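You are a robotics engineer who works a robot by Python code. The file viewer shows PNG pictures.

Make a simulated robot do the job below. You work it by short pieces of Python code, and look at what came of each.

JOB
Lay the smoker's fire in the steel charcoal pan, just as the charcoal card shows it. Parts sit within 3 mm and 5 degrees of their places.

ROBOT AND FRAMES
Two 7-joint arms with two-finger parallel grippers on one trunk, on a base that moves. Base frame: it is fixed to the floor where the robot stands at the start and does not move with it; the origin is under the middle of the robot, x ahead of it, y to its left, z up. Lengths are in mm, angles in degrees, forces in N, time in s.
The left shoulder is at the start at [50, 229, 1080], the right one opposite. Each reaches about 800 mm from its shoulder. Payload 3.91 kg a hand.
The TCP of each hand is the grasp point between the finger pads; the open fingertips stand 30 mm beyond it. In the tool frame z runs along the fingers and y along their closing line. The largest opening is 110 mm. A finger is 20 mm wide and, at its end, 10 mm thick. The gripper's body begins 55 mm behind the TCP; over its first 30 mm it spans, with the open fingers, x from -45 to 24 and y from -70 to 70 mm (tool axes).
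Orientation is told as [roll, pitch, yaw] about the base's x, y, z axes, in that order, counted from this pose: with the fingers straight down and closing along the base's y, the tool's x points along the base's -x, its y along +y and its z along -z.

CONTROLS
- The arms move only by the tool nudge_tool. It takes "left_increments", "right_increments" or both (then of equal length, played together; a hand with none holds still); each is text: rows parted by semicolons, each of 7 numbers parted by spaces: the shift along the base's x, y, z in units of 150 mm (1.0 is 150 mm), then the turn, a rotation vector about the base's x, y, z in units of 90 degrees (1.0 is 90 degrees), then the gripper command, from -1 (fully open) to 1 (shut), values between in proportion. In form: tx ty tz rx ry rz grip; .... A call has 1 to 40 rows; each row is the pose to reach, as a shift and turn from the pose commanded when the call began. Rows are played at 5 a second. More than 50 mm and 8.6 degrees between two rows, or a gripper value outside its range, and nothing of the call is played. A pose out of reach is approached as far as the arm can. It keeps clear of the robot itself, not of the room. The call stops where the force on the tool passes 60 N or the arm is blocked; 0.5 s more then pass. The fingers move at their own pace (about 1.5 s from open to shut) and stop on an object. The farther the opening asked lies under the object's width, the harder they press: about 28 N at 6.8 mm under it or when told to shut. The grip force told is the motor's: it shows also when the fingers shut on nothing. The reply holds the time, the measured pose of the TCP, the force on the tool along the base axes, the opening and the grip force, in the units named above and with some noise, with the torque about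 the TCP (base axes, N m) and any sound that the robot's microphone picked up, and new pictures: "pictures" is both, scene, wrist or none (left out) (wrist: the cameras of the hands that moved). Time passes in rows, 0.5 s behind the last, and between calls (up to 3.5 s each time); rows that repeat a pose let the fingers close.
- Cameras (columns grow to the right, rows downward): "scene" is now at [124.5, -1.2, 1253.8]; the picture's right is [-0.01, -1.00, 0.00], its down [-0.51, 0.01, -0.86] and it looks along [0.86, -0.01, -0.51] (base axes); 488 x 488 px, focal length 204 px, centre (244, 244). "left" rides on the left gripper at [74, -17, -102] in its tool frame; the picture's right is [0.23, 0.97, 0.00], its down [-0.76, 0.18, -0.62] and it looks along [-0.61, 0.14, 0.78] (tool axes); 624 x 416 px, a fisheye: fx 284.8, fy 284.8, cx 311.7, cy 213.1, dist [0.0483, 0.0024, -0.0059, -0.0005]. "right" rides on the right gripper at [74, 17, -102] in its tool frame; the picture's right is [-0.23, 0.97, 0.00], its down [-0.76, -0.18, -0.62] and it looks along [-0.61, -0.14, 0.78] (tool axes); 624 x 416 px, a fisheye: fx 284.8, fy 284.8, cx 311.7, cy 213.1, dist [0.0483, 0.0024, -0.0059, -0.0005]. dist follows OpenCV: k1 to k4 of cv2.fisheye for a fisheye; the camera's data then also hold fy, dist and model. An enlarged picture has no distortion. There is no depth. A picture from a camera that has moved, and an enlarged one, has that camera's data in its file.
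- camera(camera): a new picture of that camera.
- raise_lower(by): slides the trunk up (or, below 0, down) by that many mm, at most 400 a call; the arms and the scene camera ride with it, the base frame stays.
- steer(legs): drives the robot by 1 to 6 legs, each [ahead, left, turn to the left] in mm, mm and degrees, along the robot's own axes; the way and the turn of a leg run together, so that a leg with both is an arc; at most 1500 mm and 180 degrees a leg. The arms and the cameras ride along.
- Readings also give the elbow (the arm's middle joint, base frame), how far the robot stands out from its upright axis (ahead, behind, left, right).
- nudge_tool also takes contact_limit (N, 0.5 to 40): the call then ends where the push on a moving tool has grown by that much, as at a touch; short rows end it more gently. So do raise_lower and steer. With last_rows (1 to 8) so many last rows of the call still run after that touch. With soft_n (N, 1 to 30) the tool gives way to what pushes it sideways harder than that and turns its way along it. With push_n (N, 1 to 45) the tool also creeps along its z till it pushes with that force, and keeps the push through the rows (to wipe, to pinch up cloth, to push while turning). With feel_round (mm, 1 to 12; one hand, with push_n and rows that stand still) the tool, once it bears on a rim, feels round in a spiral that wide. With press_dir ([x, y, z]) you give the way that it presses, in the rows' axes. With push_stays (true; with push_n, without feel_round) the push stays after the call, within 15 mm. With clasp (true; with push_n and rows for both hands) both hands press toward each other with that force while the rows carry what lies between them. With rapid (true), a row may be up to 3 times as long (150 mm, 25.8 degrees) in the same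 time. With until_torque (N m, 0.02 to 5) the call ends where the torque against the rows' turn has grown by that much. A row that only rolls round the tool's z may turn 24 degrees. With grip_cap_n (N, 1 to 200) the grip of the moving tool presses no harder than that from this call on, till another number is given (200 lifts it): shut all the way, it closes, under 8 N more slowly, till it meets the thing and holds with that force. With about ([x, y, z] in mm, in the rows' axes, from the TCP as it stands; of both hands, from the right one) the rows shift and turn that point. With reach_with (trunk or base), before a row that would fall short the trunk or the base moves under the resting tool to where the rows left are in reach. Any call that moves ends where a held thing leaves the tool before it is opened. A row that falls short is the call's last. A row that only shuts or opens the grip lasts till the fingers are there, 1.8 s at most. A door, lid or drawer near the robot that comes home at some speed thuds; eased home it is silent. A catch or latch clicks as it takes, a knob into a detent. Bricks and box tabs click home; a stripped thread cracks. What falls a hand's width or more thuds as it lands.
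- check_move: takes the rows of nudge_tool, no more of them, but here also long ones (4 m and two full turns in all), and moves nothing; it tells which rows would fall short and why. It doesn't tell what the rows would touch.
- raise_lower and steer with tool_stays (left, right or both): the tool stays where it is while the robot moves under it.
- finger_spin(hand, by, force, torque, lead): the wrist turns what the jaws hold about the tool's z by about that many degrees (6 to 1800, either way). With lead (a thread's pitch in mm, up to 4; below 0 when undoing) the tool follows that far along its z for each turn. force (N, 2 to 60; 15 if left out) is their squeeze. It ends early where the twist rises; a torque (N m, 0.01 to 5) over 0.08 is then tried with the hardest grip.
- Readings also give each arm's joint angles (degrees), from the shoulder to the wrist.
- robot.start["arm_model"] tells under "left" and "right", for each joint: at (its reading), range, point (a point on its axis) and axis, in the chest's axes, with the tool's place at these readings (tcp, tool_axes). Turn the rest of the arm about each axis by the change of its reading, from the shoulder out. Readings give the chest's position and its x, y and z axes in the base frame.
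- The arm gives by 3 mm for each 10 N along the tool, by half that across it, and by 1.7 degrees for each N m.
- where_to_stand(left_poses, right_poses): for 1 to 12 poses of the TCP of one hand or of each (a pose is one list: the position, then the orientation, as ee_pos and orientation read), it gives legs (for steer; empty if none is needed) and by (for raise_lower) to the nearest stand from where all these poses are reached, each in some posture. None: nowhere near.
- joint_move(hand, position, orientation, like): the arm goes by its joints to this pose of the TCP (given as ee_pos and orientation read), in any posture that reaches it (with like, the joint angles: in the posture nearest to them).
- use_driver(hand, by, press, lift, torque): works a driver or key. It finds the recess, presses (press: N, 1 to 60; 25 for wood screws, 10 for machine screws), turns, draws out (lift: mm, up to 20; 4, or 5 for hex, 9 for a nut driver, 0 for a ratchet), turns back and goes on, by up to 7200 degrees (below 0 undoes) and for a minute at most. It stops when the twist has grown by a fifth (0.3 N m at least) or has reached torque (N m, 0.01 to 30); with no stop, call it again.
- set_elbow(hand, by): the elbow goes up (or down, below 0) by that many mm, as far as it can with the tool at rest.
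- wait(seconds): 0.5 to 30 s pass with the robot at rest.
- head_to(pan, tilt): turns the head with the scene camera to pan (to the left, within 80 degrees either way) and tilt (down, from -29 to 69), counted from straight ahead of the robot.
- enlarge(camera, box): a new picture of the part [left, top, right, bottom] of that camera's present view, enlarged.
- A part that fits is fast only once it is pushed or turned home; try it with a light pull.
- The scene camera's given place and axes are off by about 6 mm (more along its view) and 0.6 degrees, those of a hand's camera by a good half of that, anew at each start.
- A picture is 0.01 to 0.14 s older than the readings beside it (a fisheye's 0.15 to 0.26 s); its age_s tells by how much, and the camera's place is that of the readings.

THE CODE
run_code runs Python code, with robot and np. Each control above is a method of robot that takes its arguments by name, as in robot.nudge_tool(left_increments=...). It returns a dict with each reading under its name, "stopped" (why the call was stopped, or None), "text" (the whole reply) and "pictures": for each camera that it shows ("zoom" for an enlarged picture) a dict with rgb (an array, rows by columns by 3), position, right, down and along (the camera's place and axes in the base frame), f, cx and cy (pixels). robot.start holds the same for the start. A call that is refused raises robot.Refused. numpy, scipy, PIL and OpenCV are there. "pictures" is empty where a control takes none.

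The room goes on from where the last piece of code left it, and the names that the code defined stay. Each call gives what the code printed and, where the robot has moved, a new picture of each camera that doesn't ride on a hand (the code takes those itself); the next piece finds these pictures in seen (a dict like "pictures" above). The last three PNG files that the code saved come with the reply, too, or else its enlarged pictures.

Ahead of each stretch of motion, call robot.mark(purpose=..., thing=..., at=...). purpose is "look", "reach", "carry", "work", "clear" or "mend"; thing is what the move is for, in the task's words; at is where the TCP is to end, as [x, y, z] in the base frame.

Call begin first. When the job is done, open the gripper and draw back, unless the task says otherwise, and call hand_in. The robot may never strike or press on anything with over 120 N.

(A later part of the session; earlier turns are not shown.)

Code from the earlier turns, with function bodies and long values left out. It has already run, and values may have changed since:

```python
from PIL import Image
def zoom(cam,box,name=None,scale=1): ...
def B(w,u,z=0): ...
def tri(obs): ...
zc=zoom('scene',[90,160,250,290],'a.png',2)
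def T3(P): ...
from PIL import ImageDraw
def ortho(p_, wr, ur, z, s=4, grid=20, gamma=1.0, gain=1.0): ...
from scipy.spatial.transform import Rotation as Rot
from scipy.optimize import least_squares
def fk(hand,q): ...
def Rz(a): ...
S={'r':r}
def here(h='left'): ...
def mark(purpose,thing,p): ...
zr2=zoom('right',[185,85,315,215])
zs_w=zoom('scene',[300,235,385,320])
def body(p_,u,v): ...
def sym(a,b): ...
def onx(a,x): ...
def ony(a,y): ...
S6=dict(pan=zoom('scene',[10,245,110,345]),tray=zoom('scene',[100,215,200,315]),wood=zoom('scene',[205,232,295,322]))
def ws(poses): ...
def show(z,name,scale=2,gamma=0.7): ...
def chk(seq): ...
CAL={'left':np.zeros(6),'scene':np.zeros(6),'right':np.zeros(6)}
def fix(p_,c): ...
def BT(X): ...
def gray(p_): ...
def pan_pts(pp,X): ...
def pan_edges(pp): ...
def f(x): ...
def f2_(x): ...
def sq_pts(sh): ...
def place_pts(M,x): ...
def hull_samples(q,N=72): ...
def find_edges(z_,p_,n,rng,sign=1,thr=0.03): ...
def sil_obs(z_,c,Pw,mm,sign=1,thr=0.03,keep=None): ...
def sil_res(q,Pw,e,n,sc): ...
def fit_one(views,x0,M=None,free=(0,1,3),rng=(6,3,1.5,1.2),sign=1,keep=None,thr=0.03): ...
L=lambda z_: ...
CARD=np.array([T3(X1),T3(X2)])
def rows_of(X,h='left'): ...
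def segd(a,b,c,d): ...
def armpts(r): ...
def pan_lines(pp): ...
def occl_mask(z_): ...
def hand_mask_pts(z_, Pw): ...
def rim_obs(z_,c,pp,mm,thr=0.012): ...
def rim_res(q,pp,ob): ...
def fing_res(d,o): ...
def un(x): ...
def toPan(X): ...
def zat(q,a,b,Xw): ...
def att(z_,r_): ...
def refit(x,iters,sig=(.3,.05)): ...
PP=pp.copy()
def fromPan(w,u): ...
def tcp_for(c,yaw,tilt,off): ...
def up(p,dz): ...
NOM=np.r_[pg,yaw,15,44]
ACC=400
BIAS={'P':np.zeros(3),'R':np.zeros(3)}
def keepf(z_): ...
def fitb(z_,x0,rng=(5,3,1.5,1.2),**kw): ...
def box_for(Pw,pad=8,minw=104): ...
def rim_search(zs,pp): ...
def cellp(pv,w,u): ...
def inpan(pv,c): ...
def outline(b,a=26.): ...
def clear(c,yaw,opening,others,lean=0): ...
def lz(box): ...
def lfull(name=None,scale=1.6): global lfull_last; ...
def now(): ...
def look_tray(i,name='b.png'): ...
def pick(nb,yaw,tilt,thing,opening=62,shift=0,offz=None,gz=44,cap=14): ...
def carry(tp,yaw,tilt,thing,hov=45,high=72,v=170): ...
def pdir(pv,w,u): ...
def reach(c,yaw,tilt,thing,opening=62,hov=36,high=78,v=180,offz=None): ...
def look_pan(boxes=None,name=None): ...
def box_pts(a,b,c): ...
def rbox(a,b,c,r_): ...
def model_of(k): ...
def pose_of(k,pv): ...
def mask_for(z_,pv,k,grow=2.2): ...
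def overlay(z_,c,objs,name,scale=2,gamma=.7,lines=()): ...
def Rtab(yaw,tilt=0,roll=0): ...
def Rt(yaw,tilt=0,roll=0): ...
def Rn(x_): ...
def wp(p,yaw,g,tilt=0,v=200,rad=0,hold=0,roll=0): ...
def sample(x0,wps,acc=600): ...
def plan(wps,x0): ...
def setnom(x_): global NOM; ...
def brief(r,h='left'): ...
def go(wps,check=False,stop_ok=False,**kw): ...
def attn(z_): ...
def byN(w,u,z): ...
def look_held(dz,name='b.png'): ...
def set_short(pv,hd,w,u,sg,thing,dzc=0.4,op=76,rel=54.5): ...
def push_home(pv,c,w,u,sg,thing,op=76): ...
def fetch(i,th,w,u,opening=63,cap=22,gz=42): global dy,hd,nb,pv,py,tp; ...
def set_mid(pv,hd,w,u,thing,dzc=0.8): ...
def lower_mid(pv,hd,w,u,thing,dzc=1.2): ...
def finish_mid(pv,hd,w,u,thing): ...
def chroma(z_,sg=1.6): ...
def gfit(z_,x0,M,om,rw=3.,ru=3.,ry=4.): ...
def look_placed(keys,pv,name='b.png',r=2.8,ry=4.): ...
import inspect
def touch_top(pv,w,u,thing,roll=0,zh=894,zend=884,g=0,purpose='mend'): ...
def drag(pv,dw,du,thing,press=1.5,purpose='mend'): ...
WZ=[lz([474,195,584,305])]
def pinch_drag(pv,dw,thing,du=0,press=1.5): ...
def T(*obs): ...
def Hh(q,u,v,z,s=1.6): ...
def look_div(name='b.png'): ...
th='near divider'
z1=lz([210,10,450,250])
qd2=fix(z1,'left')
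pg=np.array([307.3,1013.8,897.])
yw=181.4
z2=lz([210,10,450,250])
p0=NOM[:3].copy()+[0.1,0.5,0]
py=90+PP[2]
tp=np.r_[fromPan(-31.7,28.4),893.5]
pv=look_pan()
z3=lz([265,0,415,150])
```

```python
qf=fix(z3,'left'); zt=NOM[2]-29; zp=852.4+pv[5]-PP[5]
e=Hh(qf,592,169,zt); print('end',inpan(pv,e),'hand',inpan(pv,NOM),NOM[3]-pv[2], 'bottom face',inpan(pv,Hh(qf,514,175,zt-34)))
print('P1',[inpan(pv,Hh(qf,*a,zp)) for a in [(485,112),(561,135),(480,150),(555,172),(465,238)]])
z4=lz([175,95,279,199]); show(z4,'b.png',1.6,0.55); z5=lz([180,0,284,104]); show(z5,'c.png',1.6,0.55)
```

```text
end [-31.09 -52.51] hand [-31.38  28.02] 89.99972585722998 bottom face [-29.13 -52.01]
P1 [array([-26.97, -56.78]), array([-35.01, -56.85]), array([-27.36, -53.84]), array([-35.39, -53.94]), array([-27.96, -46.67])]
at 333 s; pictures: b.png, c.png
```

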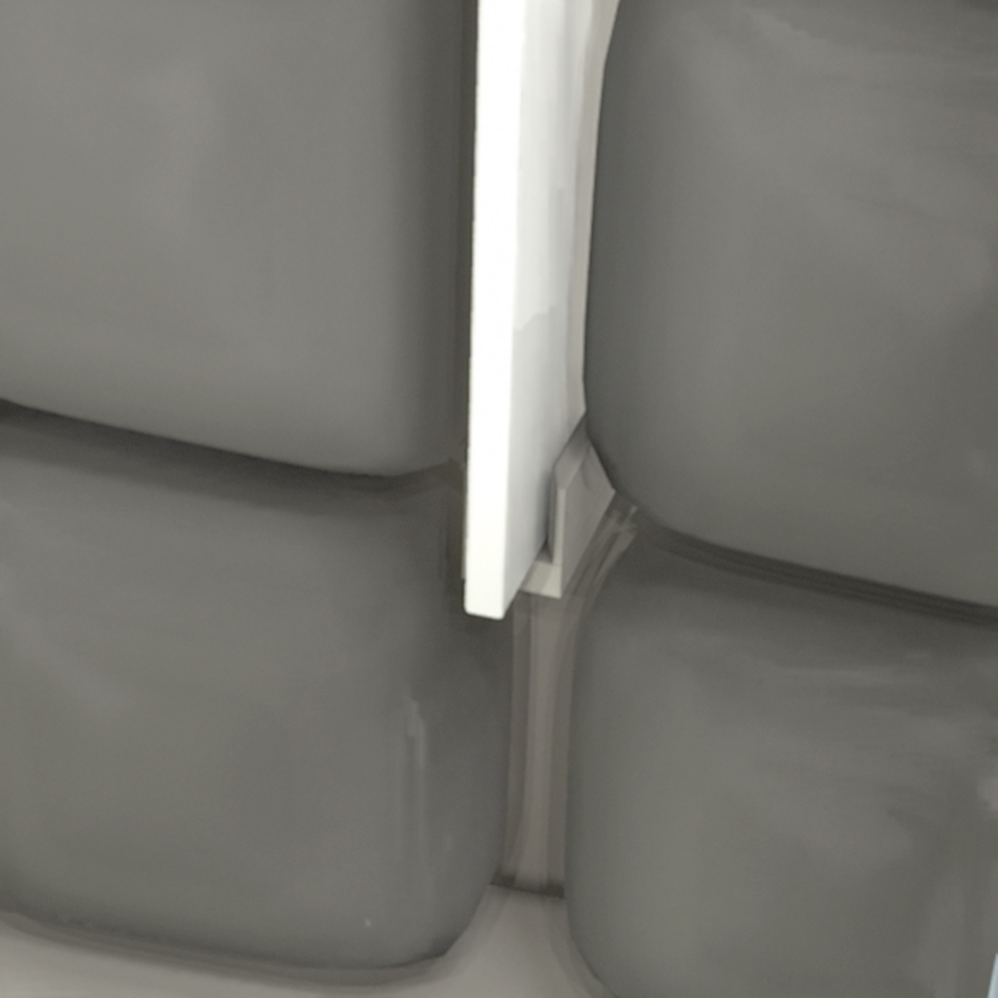

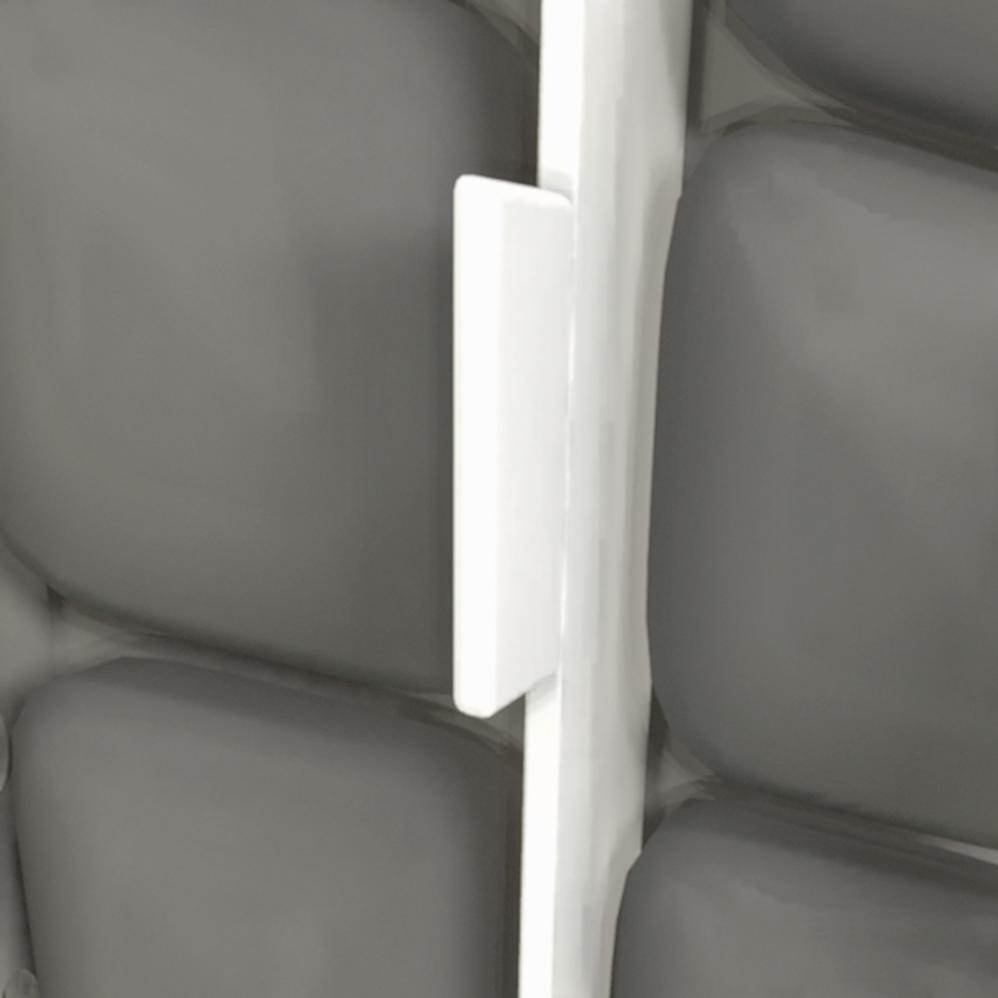

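```python
p=NOM[:3]+pdir(pv,0.1,0.1)
mark('work',th,np.r_[p[:2],893.5])
go([wp(np.r_[p[:2],888.5],py,0,v=17,hold=1)],contact_limit=9,stop_ok=True); print(S['r']['left_torque'])
pv,z3=look_div(); lfull('a.png')
```

```text
17 rows, now [411.7 828.3 893.1  89.4   0.    0.    0. ]
  t 337.0 | tcp [412.1 827.4 893.1] oerr [-0.2  0.3 -0.5] F [-0.6 -2.2  1. ] grip 2.7 27.9 | elb [ 220.  832. 1316.] card 215 217 q [ 12. 102. -82.  70. -33.  37. -87.] cz 1267.9
   {'stopped in row 17 (left hand)': "the force on the tool changed by as much as was asked; the commanded pose now lies on the row's line, as far along as the tool got"}
[-0.04, 0.09, -0.02]
pan [442.16 799.5   -0.9  861.15] d [-0.84  0.   -0.25 -0.18] n [ 0 28  0 19  0 30  0 20] med 0.1
end [-30.24 -52.16] hand [-30.89  28.36] yaw 90.25 bottom over floor 2.2
at 337 s; pictures: scene, b.png, a.png
```

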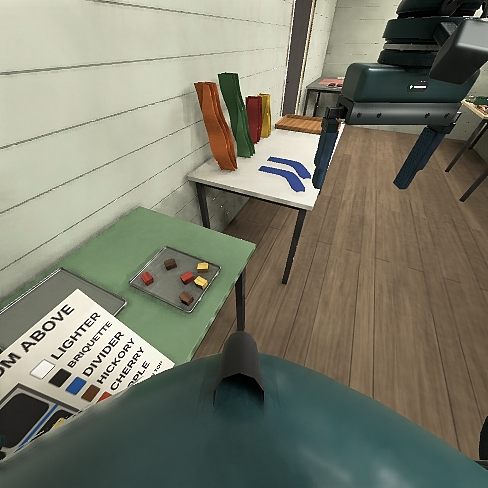

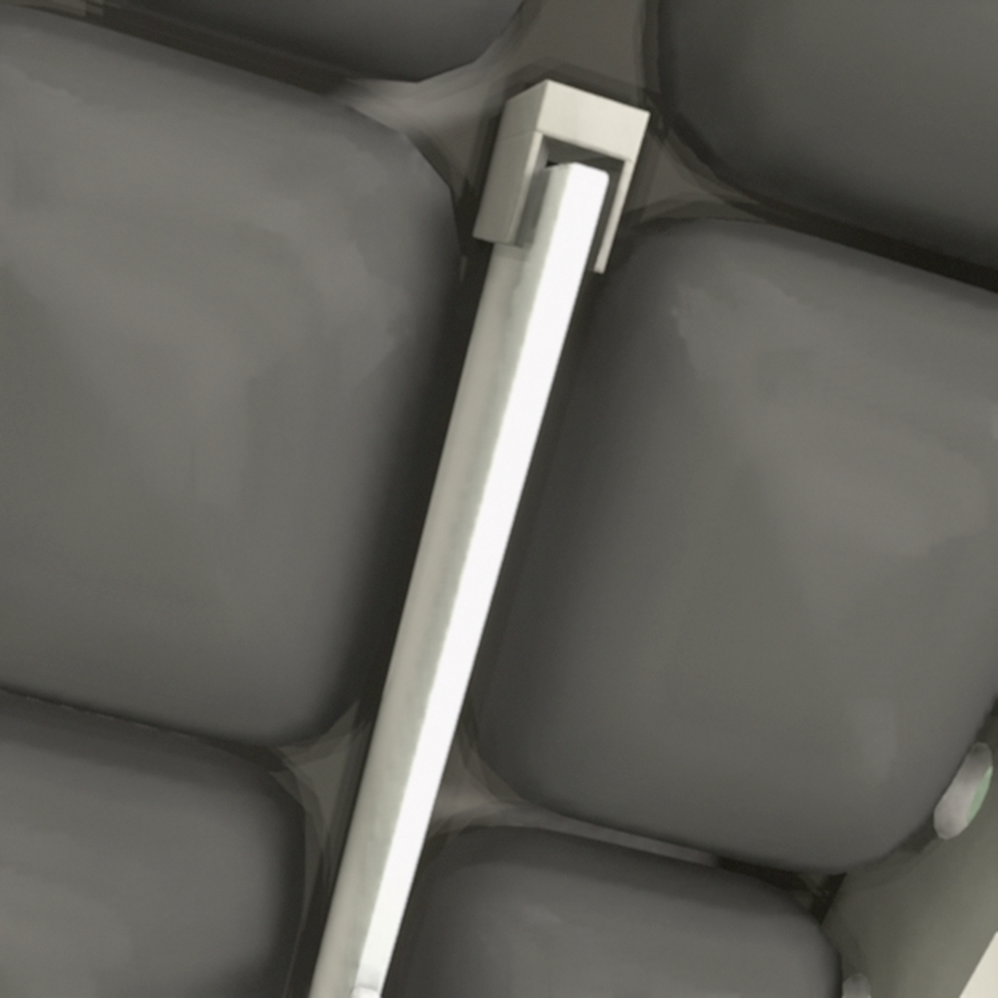

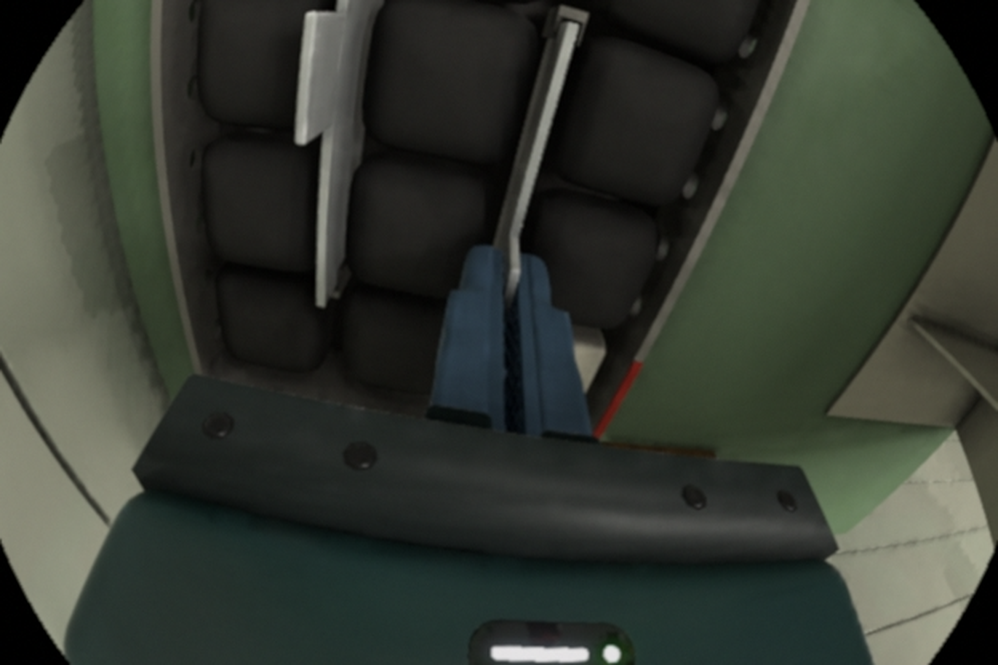

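```python
zs=zoom('scene',[124,228,228,332]); show(zs,'a.png',2,0.8); show(WZ[0],'b.png',1.5,0.7); show(zr2,'c.png',1.5,0.7)
print(T3(np.array(zs['position'])),T3(np.array(WZ[0]['position'])),T3(np.array(zr2['position'])),T3(np.array(S6['wood']['position'])),T3(np.array(zs_w['position'])), CAL.keys(), zs['rgb'].shape)
```

```text
[-233.52  536.63 1419.7 ] [ 354.98  542.1  1002.6 ] [ -93.    452.11 1401.5 ] [-186.12  521.8  1431.1 ] [-285.9   602.58 1431.9 ] dict_keys(['left', 'scene', 'right']) (488, 488, 3)
at 337 s; pictures: a.png, b.png, c.png
```

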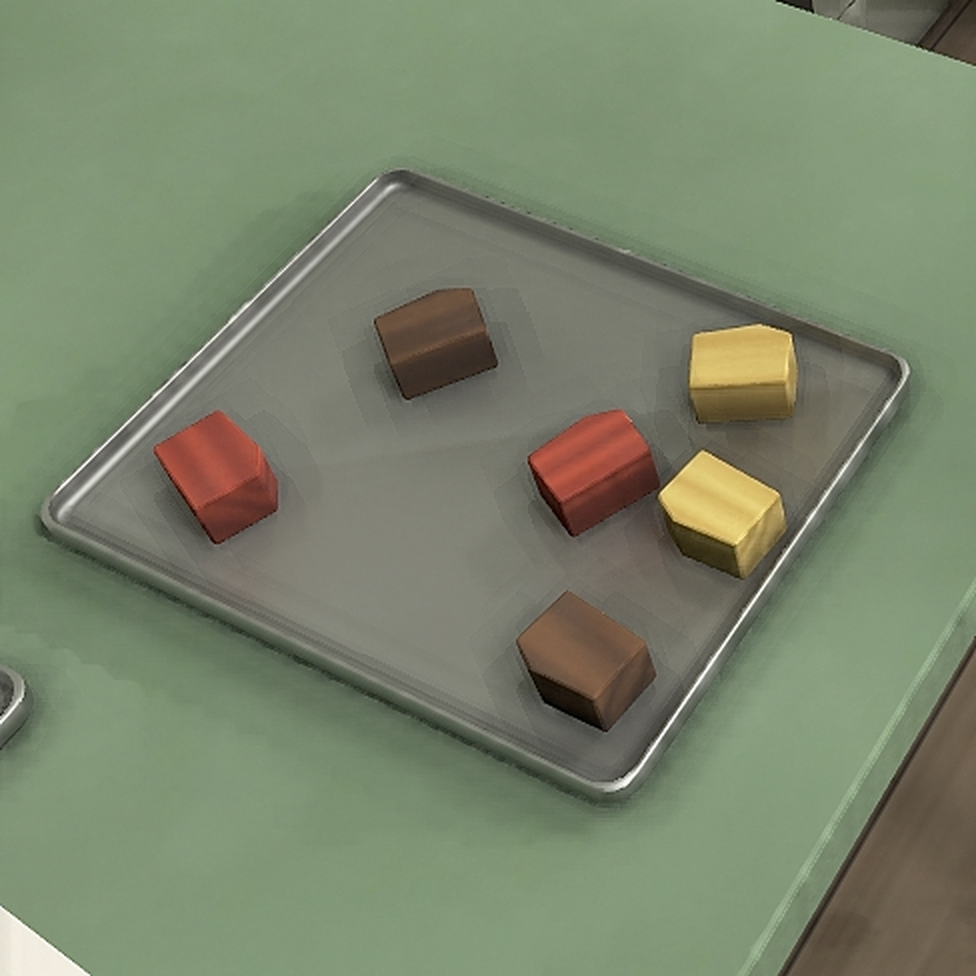

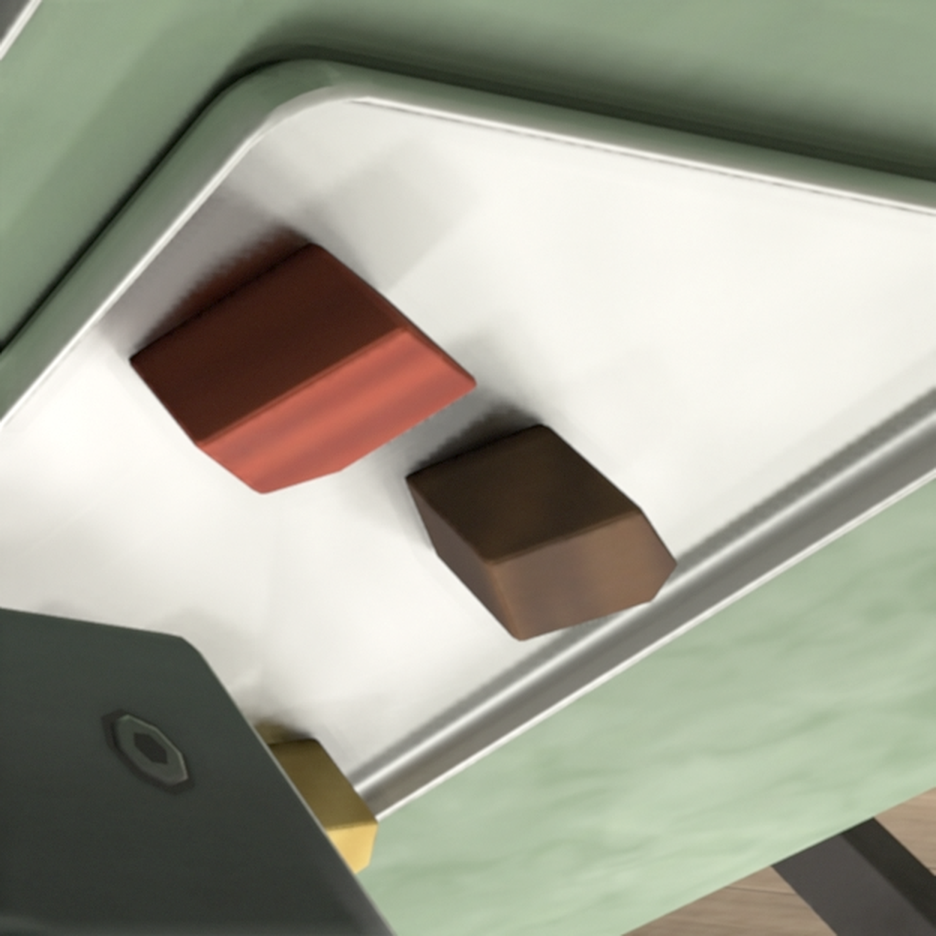

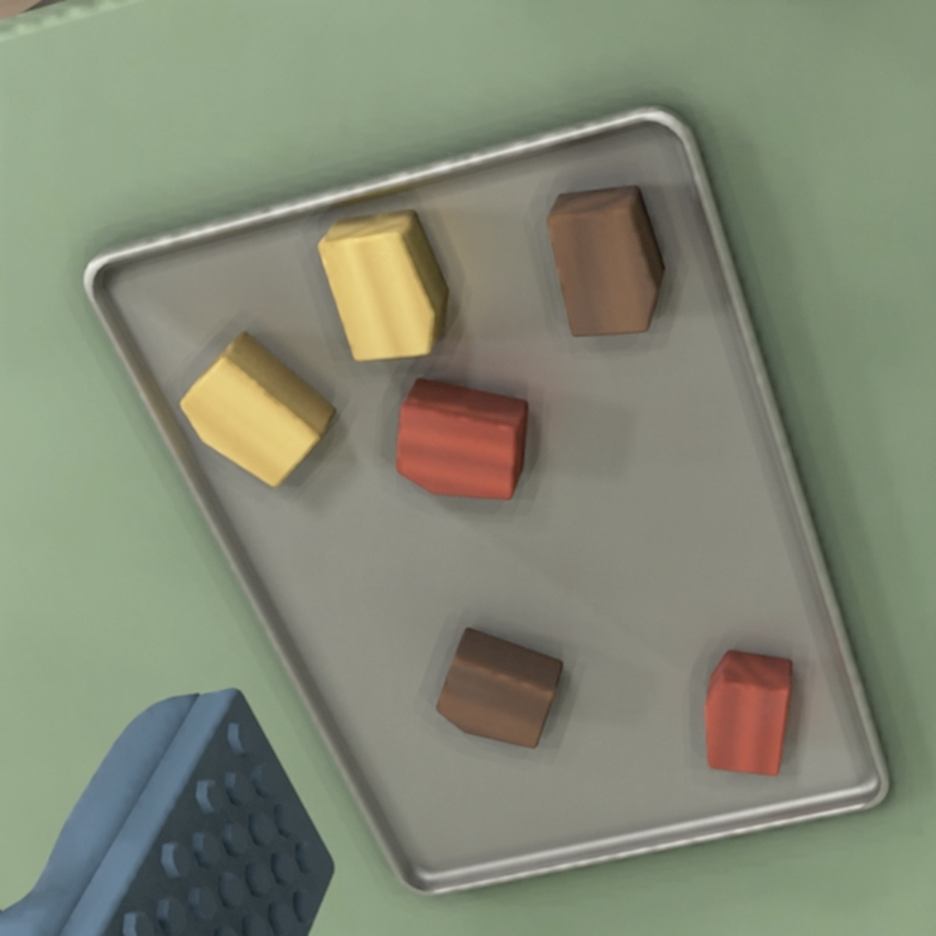

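```python
L=[]
for k_,v_ in list(globals().items()):
    if isinstance(v_,dict) and 'rgb' in v_: L.append((k_,v_))
    elif isinstance(v_,dict):
        for k2,v2 in v_.items():
            if isinstance(v2,dict) and 'rgb' in v2: L.append((f'{k_}[{k2}]',v2))
print(len(L))
th_=[]
for n,z_ in L:
    im=Image.fromarray(z_['rgb']).resize((150,150)); d=ImageDraw.Draw(im); d.text((2,2),n,fill=(255,255,0)); th_.append(np.array(im))
th_+= [np.zeros_like(th_[0])]*(-len(th_)%10)
Image.fromarray(np.vstack([np.hstack(th_[i:i+10]) for i in range(0,len(th_),10)])).save('a.png')
```

```text
75
at 337 s; pictures: a.png
```

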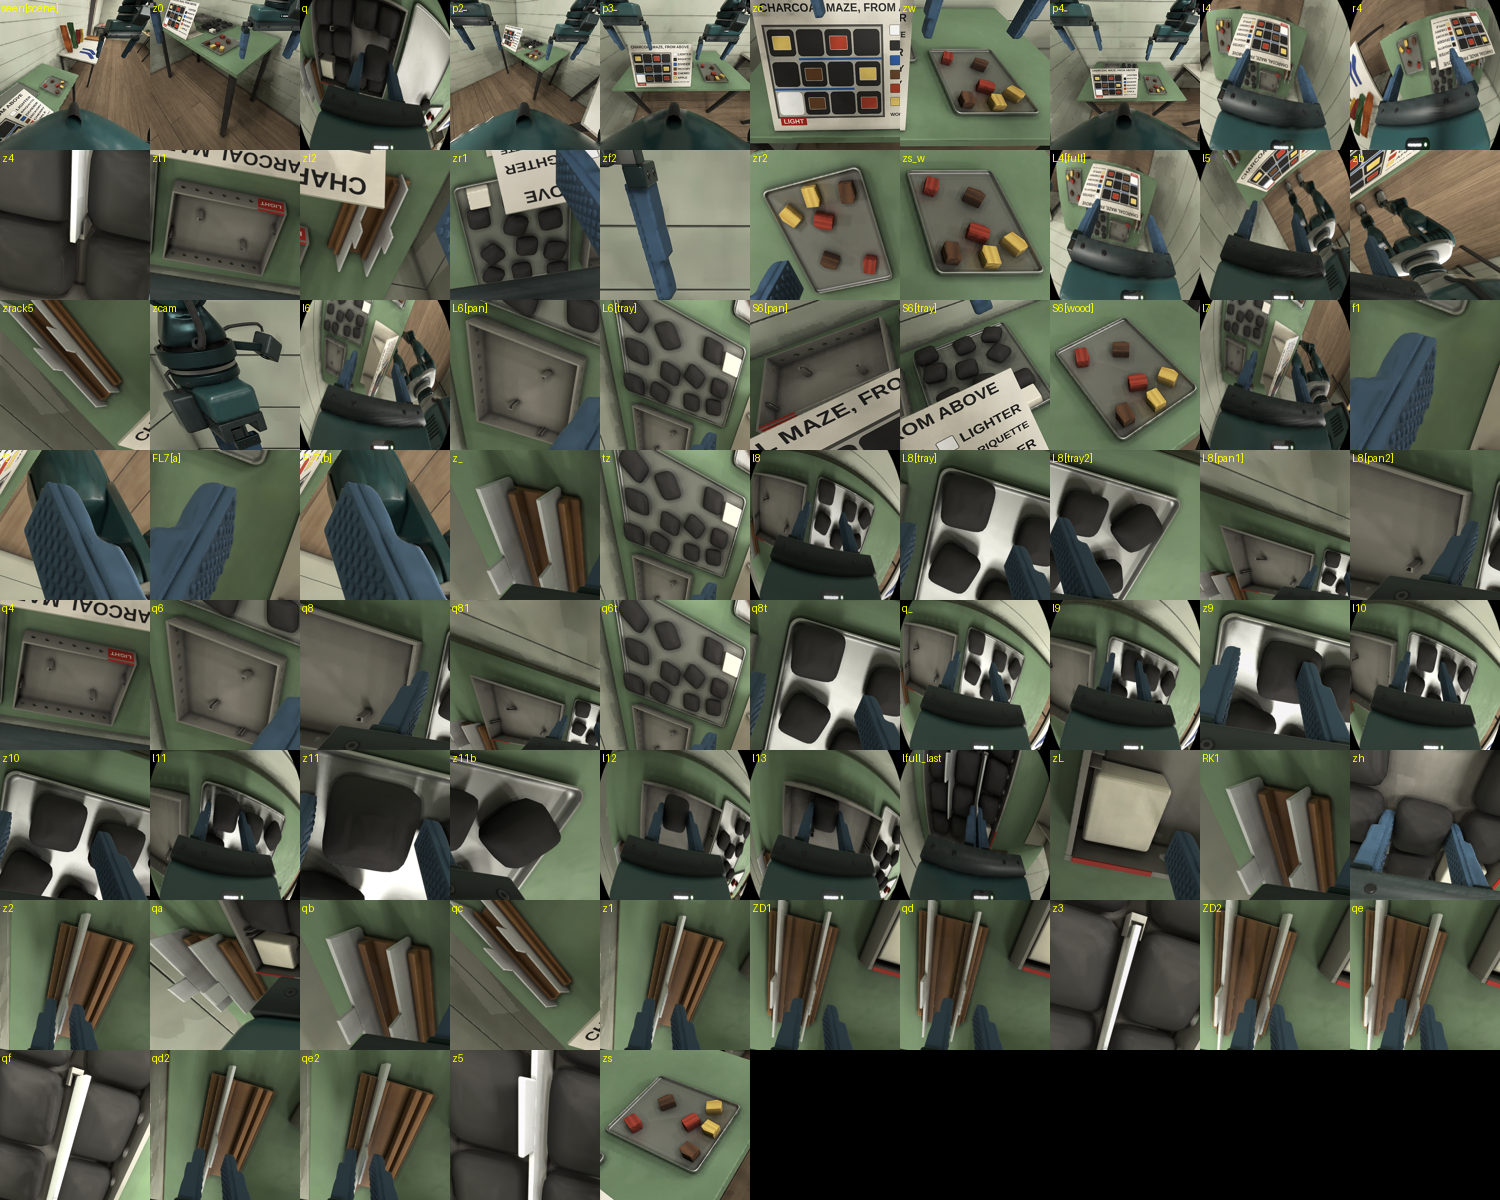

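```python
show(zc,'a.png',2.2,0.9); show(p3_,'b.png',2.5,0.9) if 'p3_' in globals() else print([n for n,_ in L][:12])
```

```text
['seen[scene]', 'z0', 'q', 'p2', 'p3', 'zc', 'zw', 'p4', 'l4', 'r4', 'z4', 'zl1']
at 337 s; pictures: a.png
```

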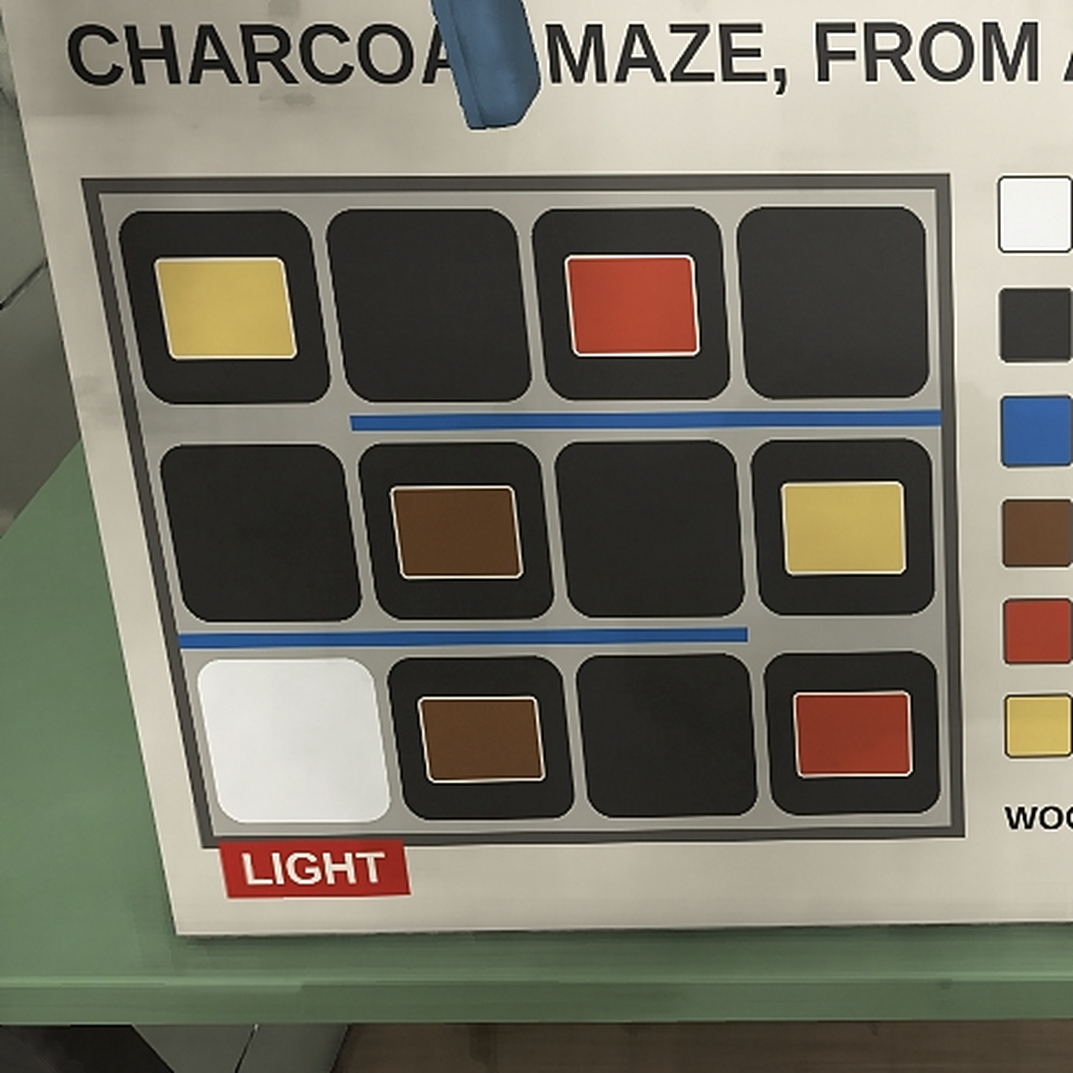

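```python
qs=fix(zs,'scene'); qw=fix(WZ[0],'left'); qr=fix(zr2,'right'); ZS=zs
def T2(*obs):
    X,res=tri([(q,u/s,v/s) for q,u,v,s in obs]); return T3(X).round(1),res
pts={'far+u top':((153,449),(405,328),(778,774)),'near+u top':((201,505),(200,447),(790,680)),'far-u top':((218,410),(475,382),(710,768)),'cut side':((260,450),(340,470),(706,705)),'cut end':((243,480),(262,492),(738,679)),'near+u bot':((218,543),(132,360),(792,659))}
for n,(a,b,c) in pts.items(): print(n,T2((qs,*a,2),(qw,*b,1.5)),T2((qs,*a,2),(qw,*b,1.5),(qr,*c,1.5)))
print(Hh(qw,313,243,822.5,1.5),Hh(qw,132,360,822.5,1.5),Hh(qs,218,543,822.5,2),Hh(qs,277,510,822.5,2))
za=zoom('scene',[160,255,220,315]); show(za,'a.png',2.2,0.8); ZS2=za
```

```text
far+u top (array([260.6, 317.1, 845.1]), array([1.1, 1.1])) (array([260.1, 317.5, 844.9]), array([0.5, 1.8, 1.3]))
near+u top (array([226.7, 328. , 844.5]), array([0.6, 0.6])) (array([225.3, 329.9, 844. ]), array([1.5, 2.9, 4.3]))
far-u top (array([252.3, 293.5, 844.5]), array([0.7, 0.7])) (array([251.9, 293.9, 844.4]), array([0.2, 1.3, 1.1]))
cut side (array([226.7, 299.2, 843.9]), array([1.9, 1.9])) (array([226.3, 299.9, 843.7]), array([1.2, 2.6, 1.5]))
cut end (array([220.5, 313. , 846.7]), array([1.9, 1.9])) (array([219.2, 313.9, 846. ]), array([0.6, 3.5, 3.2]))
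near+u bot (array([227.2, 329.2, 822.4]), array([1.2, 1.2])) (array([226.8, 330.2, 822.4]), array([0.5, 2.1, 1.8]))
[260.73 315.49 822.5 ] [227.26 327.55 822.5 ] [226.13 330.33 822.5 ] [216.95 310.03 822.5 ]
at 337 s; pictures: a.png
```

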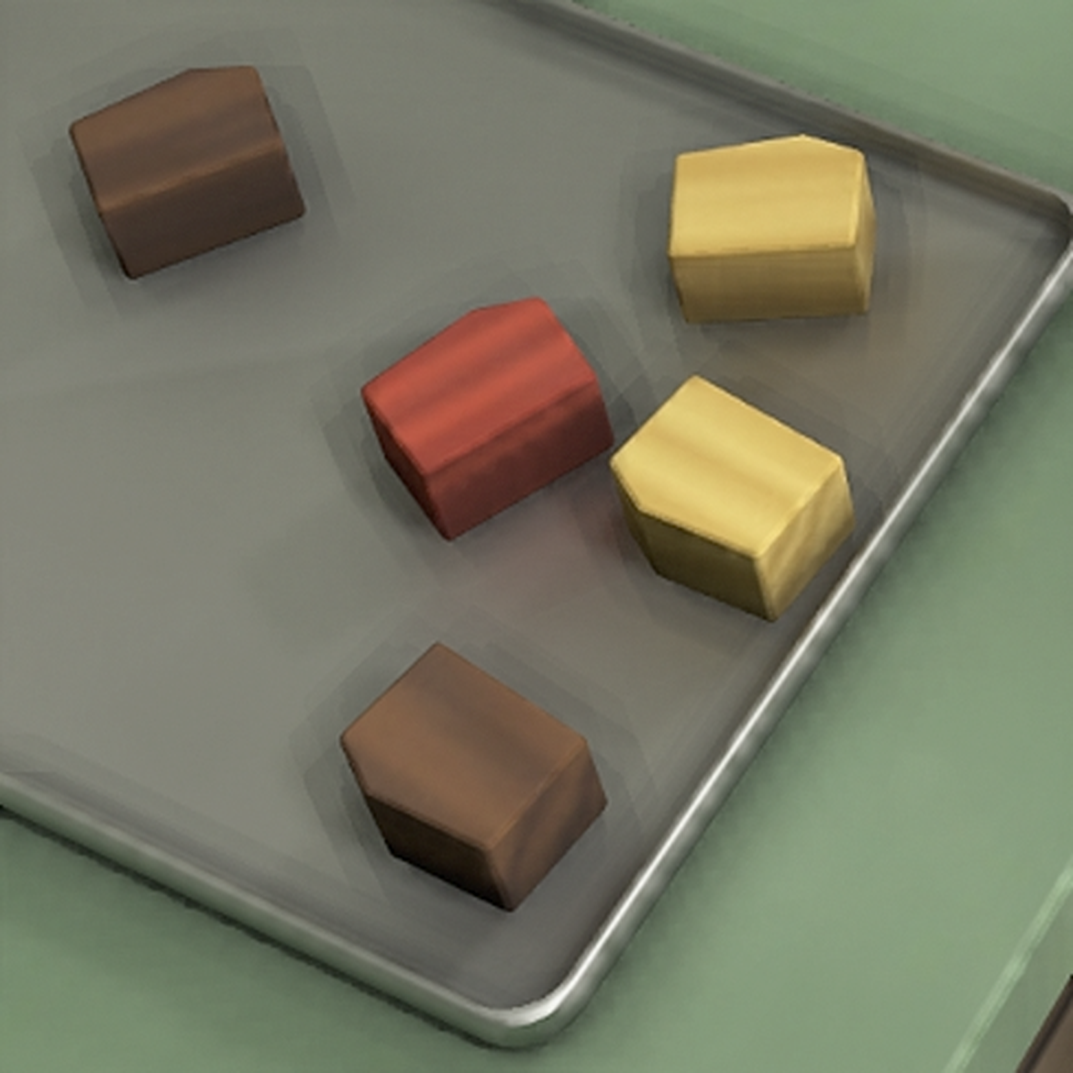

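```python
qs2=fix(ZS2,'scene')
TOP=np.array([[-17.6,12.6],[-17.6,-12.6],[17.6,-12.6],[17.6,4],[7,12.6]])
obsW={'H1':(qs2,2.2,[(70,131),(105,207),(281,145),(257,68),(190,72)]),'A1':(qs2,2.2,[(678,157),(670,256),(852,247),(864,155),(803,136)]),
'C2':(qs2,2.2,[(362,392),(428,475),(597,379),(541,299),(472,311)]),'A2':(qs2,2.2,[(757,560),(843,459),(696,376),(612,463),(637,507)]),
'H2':(qs2,2.2,[(491,847),(585,741),(437,644),(341,740),(366,792)]),'C1':(qs,2,[(218,410),(153,449),(201,505),(243,480),(260,450)])}
WD={}
for n,(q_,s_,uv) in obsW.items():
    P=np.array([Hh(q_,u,v,844.5,s_)[:2] for u,v in uv]); c=(P[0]+P[2])/2; d=P[2]-P[1]; d2=P[0]-P[1]; a=np.degrees(np.arctan2(d[1],d[0]))
    s=least_squares(lambda x:(TOP[:3]@Rz(x[2])[:2,:2].T+x[:2]-P[:3]).ravel(),[*c,a]); x=s.x
    WD[n]=np.r_[x[:2],833.5,x[2]]; print(n,WD[n].round(1),'local',((P-x[:2])@Rz(x[2])[:2,:2]).round(1).tolist())
im=ortho(qs,(20,310),(140,380),844.5,s=4,gamma=.8); im.save('a.png')
print('rim',[Hh(qs,*a,830,2)[:2] for a in [(42,520),(398,168),(910,368),(612,797)]])
```

```text
H1 [ 207.8  227.3  833.5 -124.5] local [[-18.3, 11.8], [-17.3, -11.3], [18.0, -13.1], [19.7, 9.6], [7.4, 15.4]]
A1 [  90.4  189.4  833.5 -149.9] local [[-18.1, 12.8], [-17.7, -12.5], [18.1, -12.9], [19.5, 10.5], [6.9, 16.4]]
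C2 [ 114.4  250.6  833.5 -114.9] local [[-18.2, 12.8], [-17.5, -12.3], [18.1, -13.1], [19.1, 10.7], [7.3, 16.7]]
A2 [ 61.3 245.6 833.5  -5.6] local [[-18.2, 13.1], [-17.8, -12.7], [18.3, -13.0], [18.8, 10.7], [8.3, 15.8]]
H2 [ 69.9 315.1 833.5  -6. ] local [[-17.9, 12.2], [-17.9, -12.0], [18.2, -12.8], [19.0, 10.6], [8.0, 15.8]]
C1 [239.  311.3 833.5 161.8] local [[-17.3, 12.5], [-17.9, -12.7], [17.6, -12.4], [18.4, 3.4], [10.7, 14.2]]
rim [array([285.04, 353.32]), array([288.86, 156.69]), array([ 35.91, 155.19]), array([ 34.28, 350.45])]
at 337 s; pictures: a.png
```

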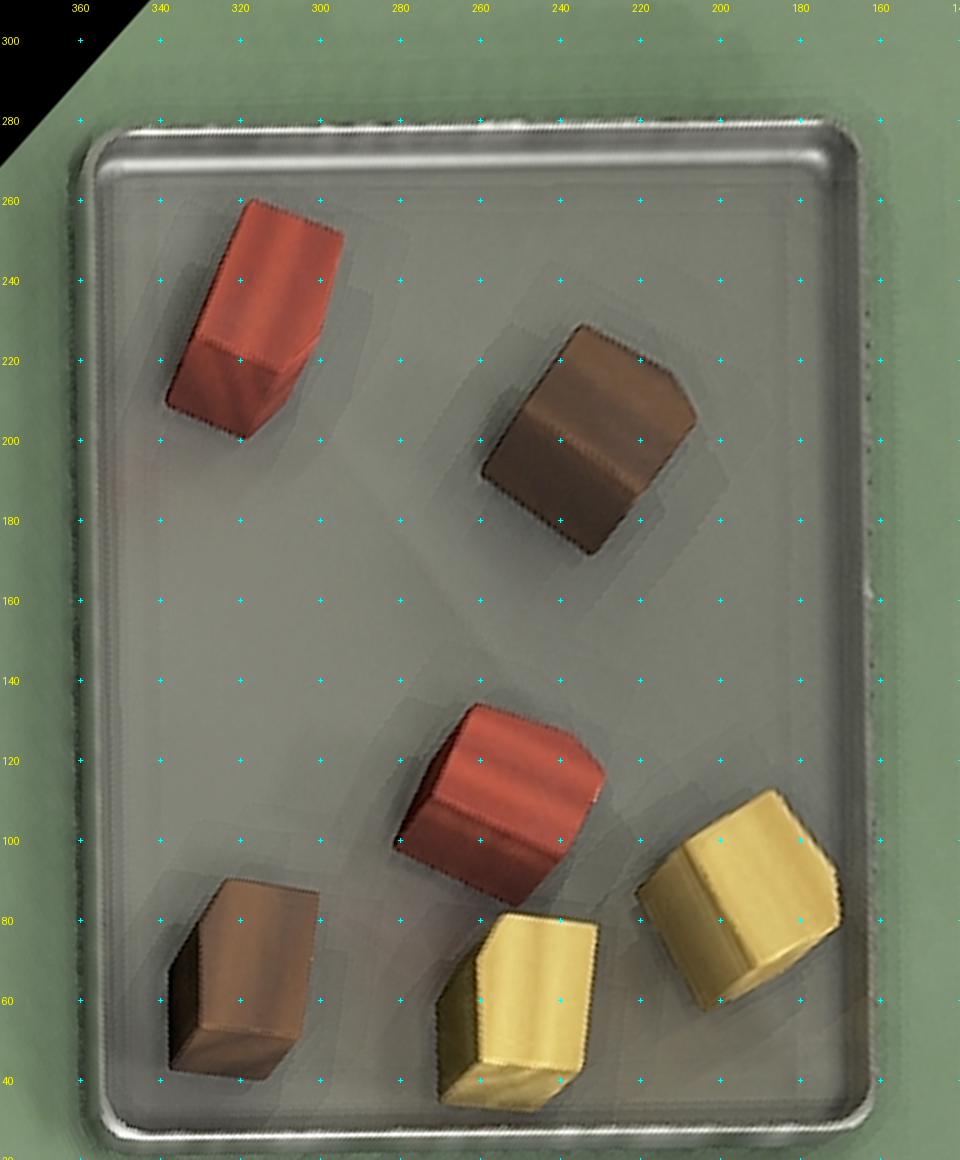

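```python
c=robot.check_move(left_increments='0 0 0.3 0 0 0 1'); print({k:(v if k!='text' else v[:500]) for k,v in c.items() if k!='pictures'})
print(robot.start['arm_model']['left'])
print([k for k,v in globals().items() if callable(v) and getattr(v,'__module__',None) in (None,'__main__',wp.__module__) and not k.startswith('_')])
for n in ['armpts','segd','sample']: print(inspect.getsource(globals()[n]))
print(CARD,ACC)
```

```text
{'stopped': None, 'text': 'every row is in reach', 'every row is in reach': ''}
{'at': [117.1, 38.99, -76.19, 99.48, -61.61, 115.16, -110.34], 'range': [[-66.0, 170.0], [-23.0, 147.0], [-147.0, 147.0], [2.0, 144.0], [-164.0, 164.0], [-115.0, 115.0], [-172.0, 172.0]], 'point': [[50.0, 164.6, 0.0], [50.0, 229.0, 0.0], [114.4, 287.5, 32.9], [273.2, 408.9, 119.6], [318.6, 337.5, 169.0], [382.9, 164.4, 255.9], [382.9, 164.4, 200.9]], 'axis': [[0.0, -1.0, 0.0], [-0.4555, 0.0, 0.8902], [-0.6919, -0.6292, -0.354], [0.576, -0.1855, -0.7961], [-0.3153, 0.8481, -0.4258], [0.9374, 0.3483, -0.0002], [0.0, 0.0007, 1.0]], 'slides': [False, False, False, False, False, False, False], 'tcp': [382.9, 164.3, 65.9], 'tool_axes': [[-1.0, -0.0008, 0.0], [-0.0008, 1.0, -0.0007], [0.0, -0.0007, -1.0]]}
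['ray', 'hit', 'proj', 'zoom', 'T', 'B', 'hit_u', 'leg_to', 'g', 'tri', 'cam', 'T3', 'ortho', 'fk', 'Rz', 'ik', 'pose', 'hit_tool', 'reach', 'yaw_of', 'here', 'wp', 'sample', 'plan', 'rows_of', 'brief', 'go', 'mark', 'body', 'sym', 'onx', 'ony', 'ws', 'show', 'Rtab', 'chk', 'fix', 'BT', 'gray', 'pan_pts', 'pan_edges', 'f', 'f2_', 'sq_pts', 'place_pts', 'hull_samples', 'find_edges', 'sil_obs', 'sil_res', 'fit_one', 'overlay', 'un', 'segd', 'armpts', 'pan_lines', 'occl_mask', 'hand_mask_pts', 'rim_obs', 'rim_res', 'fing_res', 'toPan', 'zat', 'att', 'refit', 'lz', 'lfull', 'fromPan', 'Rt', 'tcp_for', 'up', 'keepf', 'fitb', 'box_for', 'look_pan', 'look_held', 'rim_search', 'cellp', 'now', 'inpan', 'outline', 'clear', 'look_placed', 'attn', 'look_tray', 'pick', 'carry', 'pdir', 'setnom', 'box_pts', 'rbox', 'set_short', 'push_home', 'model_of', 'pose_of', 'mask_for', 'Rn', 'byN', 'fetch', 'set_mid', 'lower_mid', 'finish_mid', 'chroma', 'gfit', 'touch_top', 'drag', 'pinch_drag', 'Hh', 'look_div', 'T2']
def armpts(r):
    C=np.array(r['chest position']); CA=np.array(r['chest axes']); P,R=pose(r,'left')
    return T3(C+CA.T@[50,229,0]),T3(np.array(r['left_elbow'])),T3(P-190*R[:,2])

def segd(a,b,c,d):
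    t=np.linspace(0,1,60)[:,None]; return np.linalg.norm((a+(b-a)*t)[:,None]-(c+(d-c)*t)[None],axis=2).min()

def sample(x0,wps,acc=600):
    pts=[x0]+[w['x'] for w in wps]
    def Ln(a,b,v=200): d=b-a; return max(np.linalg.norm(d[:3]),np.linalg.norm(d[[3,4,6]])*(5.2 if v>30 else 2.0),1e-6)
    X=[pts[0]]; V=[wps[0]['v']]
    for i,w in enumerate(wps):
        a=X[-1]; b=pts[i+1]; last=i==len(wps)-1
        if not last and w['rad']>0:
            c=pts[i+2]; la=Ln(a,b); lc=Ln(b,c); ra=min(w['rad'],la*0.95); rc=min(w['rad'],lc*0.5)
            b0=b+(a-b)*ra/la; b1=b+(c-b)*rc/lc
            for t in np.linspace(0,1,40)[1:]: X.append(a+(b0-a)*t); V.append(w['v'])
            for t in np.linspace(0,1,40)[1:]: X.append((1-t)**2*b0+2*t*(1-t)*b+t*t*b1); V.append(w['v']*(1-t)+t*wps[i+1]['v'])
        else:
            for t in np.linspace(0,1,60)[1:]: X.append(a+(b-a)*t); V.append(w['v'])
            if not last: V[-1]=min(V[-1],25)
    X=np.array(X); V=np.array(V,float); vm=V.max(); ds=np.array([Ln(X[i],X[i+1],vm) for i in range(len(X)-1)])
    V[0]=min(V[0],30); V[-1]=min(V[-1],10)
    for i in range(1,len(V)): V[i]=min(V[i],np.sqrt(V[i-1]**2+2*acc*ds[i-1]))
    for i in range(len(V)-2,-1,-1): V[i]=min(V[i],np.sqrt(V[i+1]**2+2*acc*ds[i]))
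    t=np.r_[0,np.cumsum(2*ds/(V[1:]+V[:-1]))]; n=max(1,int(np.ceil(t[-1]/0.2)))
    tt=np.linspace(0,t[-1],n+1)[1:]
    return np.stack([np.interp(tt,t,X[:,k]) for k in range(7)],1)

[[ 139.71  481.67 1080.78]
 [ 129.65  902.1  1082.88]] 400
at 337 s; pictures: scene
```

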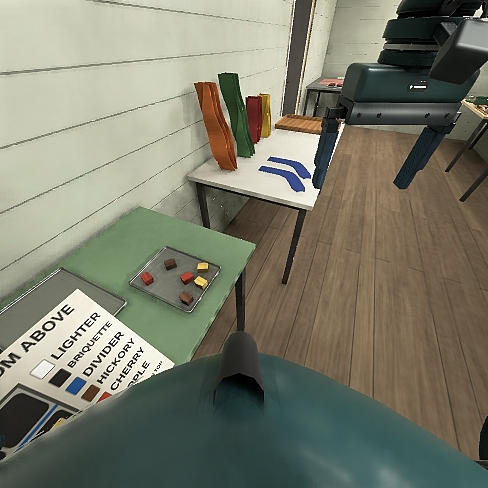

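```python
r=S['r']; print(r['left_joint angles'],r['chest position'],r['chest axes'],armpts(r))
```

```text
[11.7, 102.1, -82.5, 70.5, -32.8, 37.1, -87.4] [904.6, 443.0, 1267.9] [[-0.4015, -0.9158, -0.0001], [0.9158, -0.4015, 0.0003], [-0.0004, 0.0, 1.0]] (array([ -54.12,  692.65, 1267.96]), array([ 219.67,  832.22, 1315.5 ]), array([ 413.11,  828.03, 1083.1 ]))
at 337 s; pictures: none, as the robot has not moved
```

```python
CH=np.array(r['chest position']); CAx=np.array(r['chest axes'])
def toChest(x_): return CAx@(B(*x_[:3])+BIAS['P']-CH), CAx@Rn(x_)
def jac(q):
    P,R,_=fk('left',q); J=np.zeros((6,7))
    for i in range(7):
        d=q.copy(); d[i]+=0.01; P2,R2,_=fk('left',d); J[:3,i]=(P2-P)/0.01; J[3:,i]=Rot.from_matrix(R2@R.T).as_rotvec()*300/0.01
    return P,R,J
def track(q,X,Wt=np.ones(7),null=None):
    q=np.array(q,float); Q=[]
    for x_ in X:
        Pd,Rd=toChest(x_)
        for it in range(3):
            P,R,J=jac(q); e=np.r_[Pd-P,Rot.from_matrix(Rd@R.T).as_rotvec()*300]; Jw=J/Wt
            Ji=Jw.T@np.linalg.inv(Jw@Jw.T+0.01*np.eye(6)); dq=(Ji@e)/Wt
            if null is not None and it==0: dq+=((np.eye(7)-Ji@Jw)@(null(q)*Wt))/Wt
            q=q+dq
        Q.append(q.copy())
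    return np.array(Q)
def elb(q): 
    P,R,pts=fk('left',q); return T3(CH+CAx.T@pts[3]),T3(CH+CAx.T@(P-190*R[:,2]))
def X7(p,yaw,tilt=0,roll=0): return np.r_[p,yaw,tilt,0,roll]
def line(a,b,n=14): return np.linspace(a,b,n+1)[1:]
LOG=[(X7([505.1,826.6,886.6],89.5,0,14),[27,92,-90,52,-38,33,-89]),(X7([281.3,525.2,900.8],179.8),[15,81,-42,102,-105,66,83]),(X7([279.7,525.1,865.3],180.2),[16,77,-46,98,-108,63,83]),
(X7([443.3,735.5,908.3],179.4),[14,96,-64,68,-59,48,25]),(X7([439.8,708.7,900],179.7),[15,94,-60,69,-65,50,31]),(X7([319.6,442.9,900.8],91.1),[36,64,-48,82,-110,79,-13]),(X7([318.7,444.3,865.3],91.1),[34,62,-49,79,-111,75,-14]),
(X7([442.7,772.5,908.3],89.4),[19,99,-74,67,-52,47,-72]),(X7([429.6,827.1,887.3],89.8,0,2.5),[19,100,-87,67,-38,37,-84]),(X7([307.5,969.3,930],180),[24,116,-118,85,2,29,-40]),(X7([308.8,971.2,897],181.5),[30,110,-124,80,6,27,-41]),
(X7([473.2,771.2,942],89.4),[8,98,-59,59,-50,54,-77]),(X7([471,771.7,893.7],89.4),[7,91,-58,53,-52,52,-77]),(X7([307.8,1014.4,930],181.5),[29,112,-129,75,14,35,-50]),(X7([307.4,1014.3,897],181.4),[34,108,-136,72,18,33,-52]),(X7([411.6,828.3,939.5],89.4),[12,109,-81,76,-33,40,-86])]
for (a,qa_),(b,qb_) in zip(LOG[:-1],LOG[1:]):
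    if np.linalg.norm((a-b)[:2])>100:
        a2=a.copy(); b2=b.copy(); a2[2]=b2[2]=max(945,b[2]+25); X=np.vstack([line(a,a2,3),line(a2,b2),line(b2,b,3)])
    else: X=line(a,b,4)
    Q=track(qa_,X); print(b[:4],Q[-1].round(),np.array(qb_),'elb pred',elb(Q[-1])[0].round(),'real',elb(np.array(qb_,float))[0].round())
```

```text
[281.3 525.2 900.8 179.8] [  13.   80.  -38.  102. -105.   68.   83.] [  15   81  -42  102 -105   66   83] elb pred [ 233.  795. 1208.] real [ 234.  795. 1212.]
[279.7 525.1 865.3 180.2] [  15.   76.  -43.   98. -108.   65.   83.] [  16   77  -46   98 -108   63   83] elb pred [ 231.  788. 1188.] real [ 232.  788. 1191.]
[443.3 735.5 908.3 179.4] [ 16.  96. -65.  68. -60.  49.  26.] [ 14  96 -64  68 -59  48  25] elb pred [ 228.  822. 1286.] real [ 228.  821. 1284.]
[439.8 708.7 900.  179.7] [ 15.  94. -60.  68. -66.  51.  32.] [ 15  94 -60  69 -65  50  31] elb pred [ 230.  817. 1273.] real [ 230.  818. 1275.]
[319.6 442.9 900.8  91.1] [  34.   63.  -45.   82. -111.   80.  -13.] [  36   64  -48   82 -110   79  -13] elb pred [ 232.  721. 1151.] real [ 234.  720. 1155.]
[318.7 444.3 865.3  91.1] [  34.   61.  -49.   78. -111.   75.  -14.] [  34   62  -49   79 -111   75  -14] elb pred [ 229.  715. 1141.] real [ 230.  717. 1144.]
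[442.7 772.5 908.3  89.4] [ 20.  98. -75.  66. -52.  47. -72.] [ 19  99 -74  67 -52  47 -72] elb pred [ 224.  828. 1294.] real [ 223.  829. 1298.]
[429.6 827.1 887.3  89.8] [ 19. 100. -86.  67. -38.  37. -84.] [ 19 100 -87  67 -38  37 -84] elb pred [ 221.  833. 1299.] real [ 221.  834. 1301.]
[307.5 969.3 930.  180. ] [  25.  116. -118.   84.    0.   29.  -37.] [  24  116 -118   85    2   29  -40] elb pred [ 179.  869. 1372.] real [ 180.  867. 1374.]
[308.8 971.2 897.  181.5] [  28.  110. -123.   80.    6.   28.  -40.] [  30  110 -124   80    6   27  -41] elb pred [ 191.  867. 1343.] real [ 191.  869. 1341.]
[473.2 771.2 942.   89.4] [  8.  98. -59.  59. -50.  54. -76.] [  8  98 -59  59 -50  54 -77] elb pred [ 228.  819. 1296.] real [ 228.  819. 1295.]
[471.  771.7 893.7  89.4] [  7.  91. -58.  53. -53.  52. -76.] [  7  91 -58  53 -52  52 -77] elb pred [ 231.  814. 1257.] real [ 231.  815. 1258.]
[ 307.8 1014.4  930.   181.5] [  28.  112. -128.   76.   13.   35.  -48.] [  29  112 -129   75   14   35  -50] elb pred [ 185.  871. 1354.] real [ 185.  873. 1351.]
[ 307.4 1014.3  897.   181.4] [  34.  107. -135.   72.   18.   34.  -51.] [  34  108 -136   72   18   33  -52] elb pred [ 193.  871. 1326.] real [ 191.  873. 1328.]
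[411.6 828.3 939.5  89.4] [ 12. 109. -81.  76. -33.  39. -86.] [ 12 109 -81  76 -33  40 -86] elb pred [ 210.  833. 1351.] real [ 211.  833. 1349.]
at 337 s; pictures: none, as the robot has not moved
```

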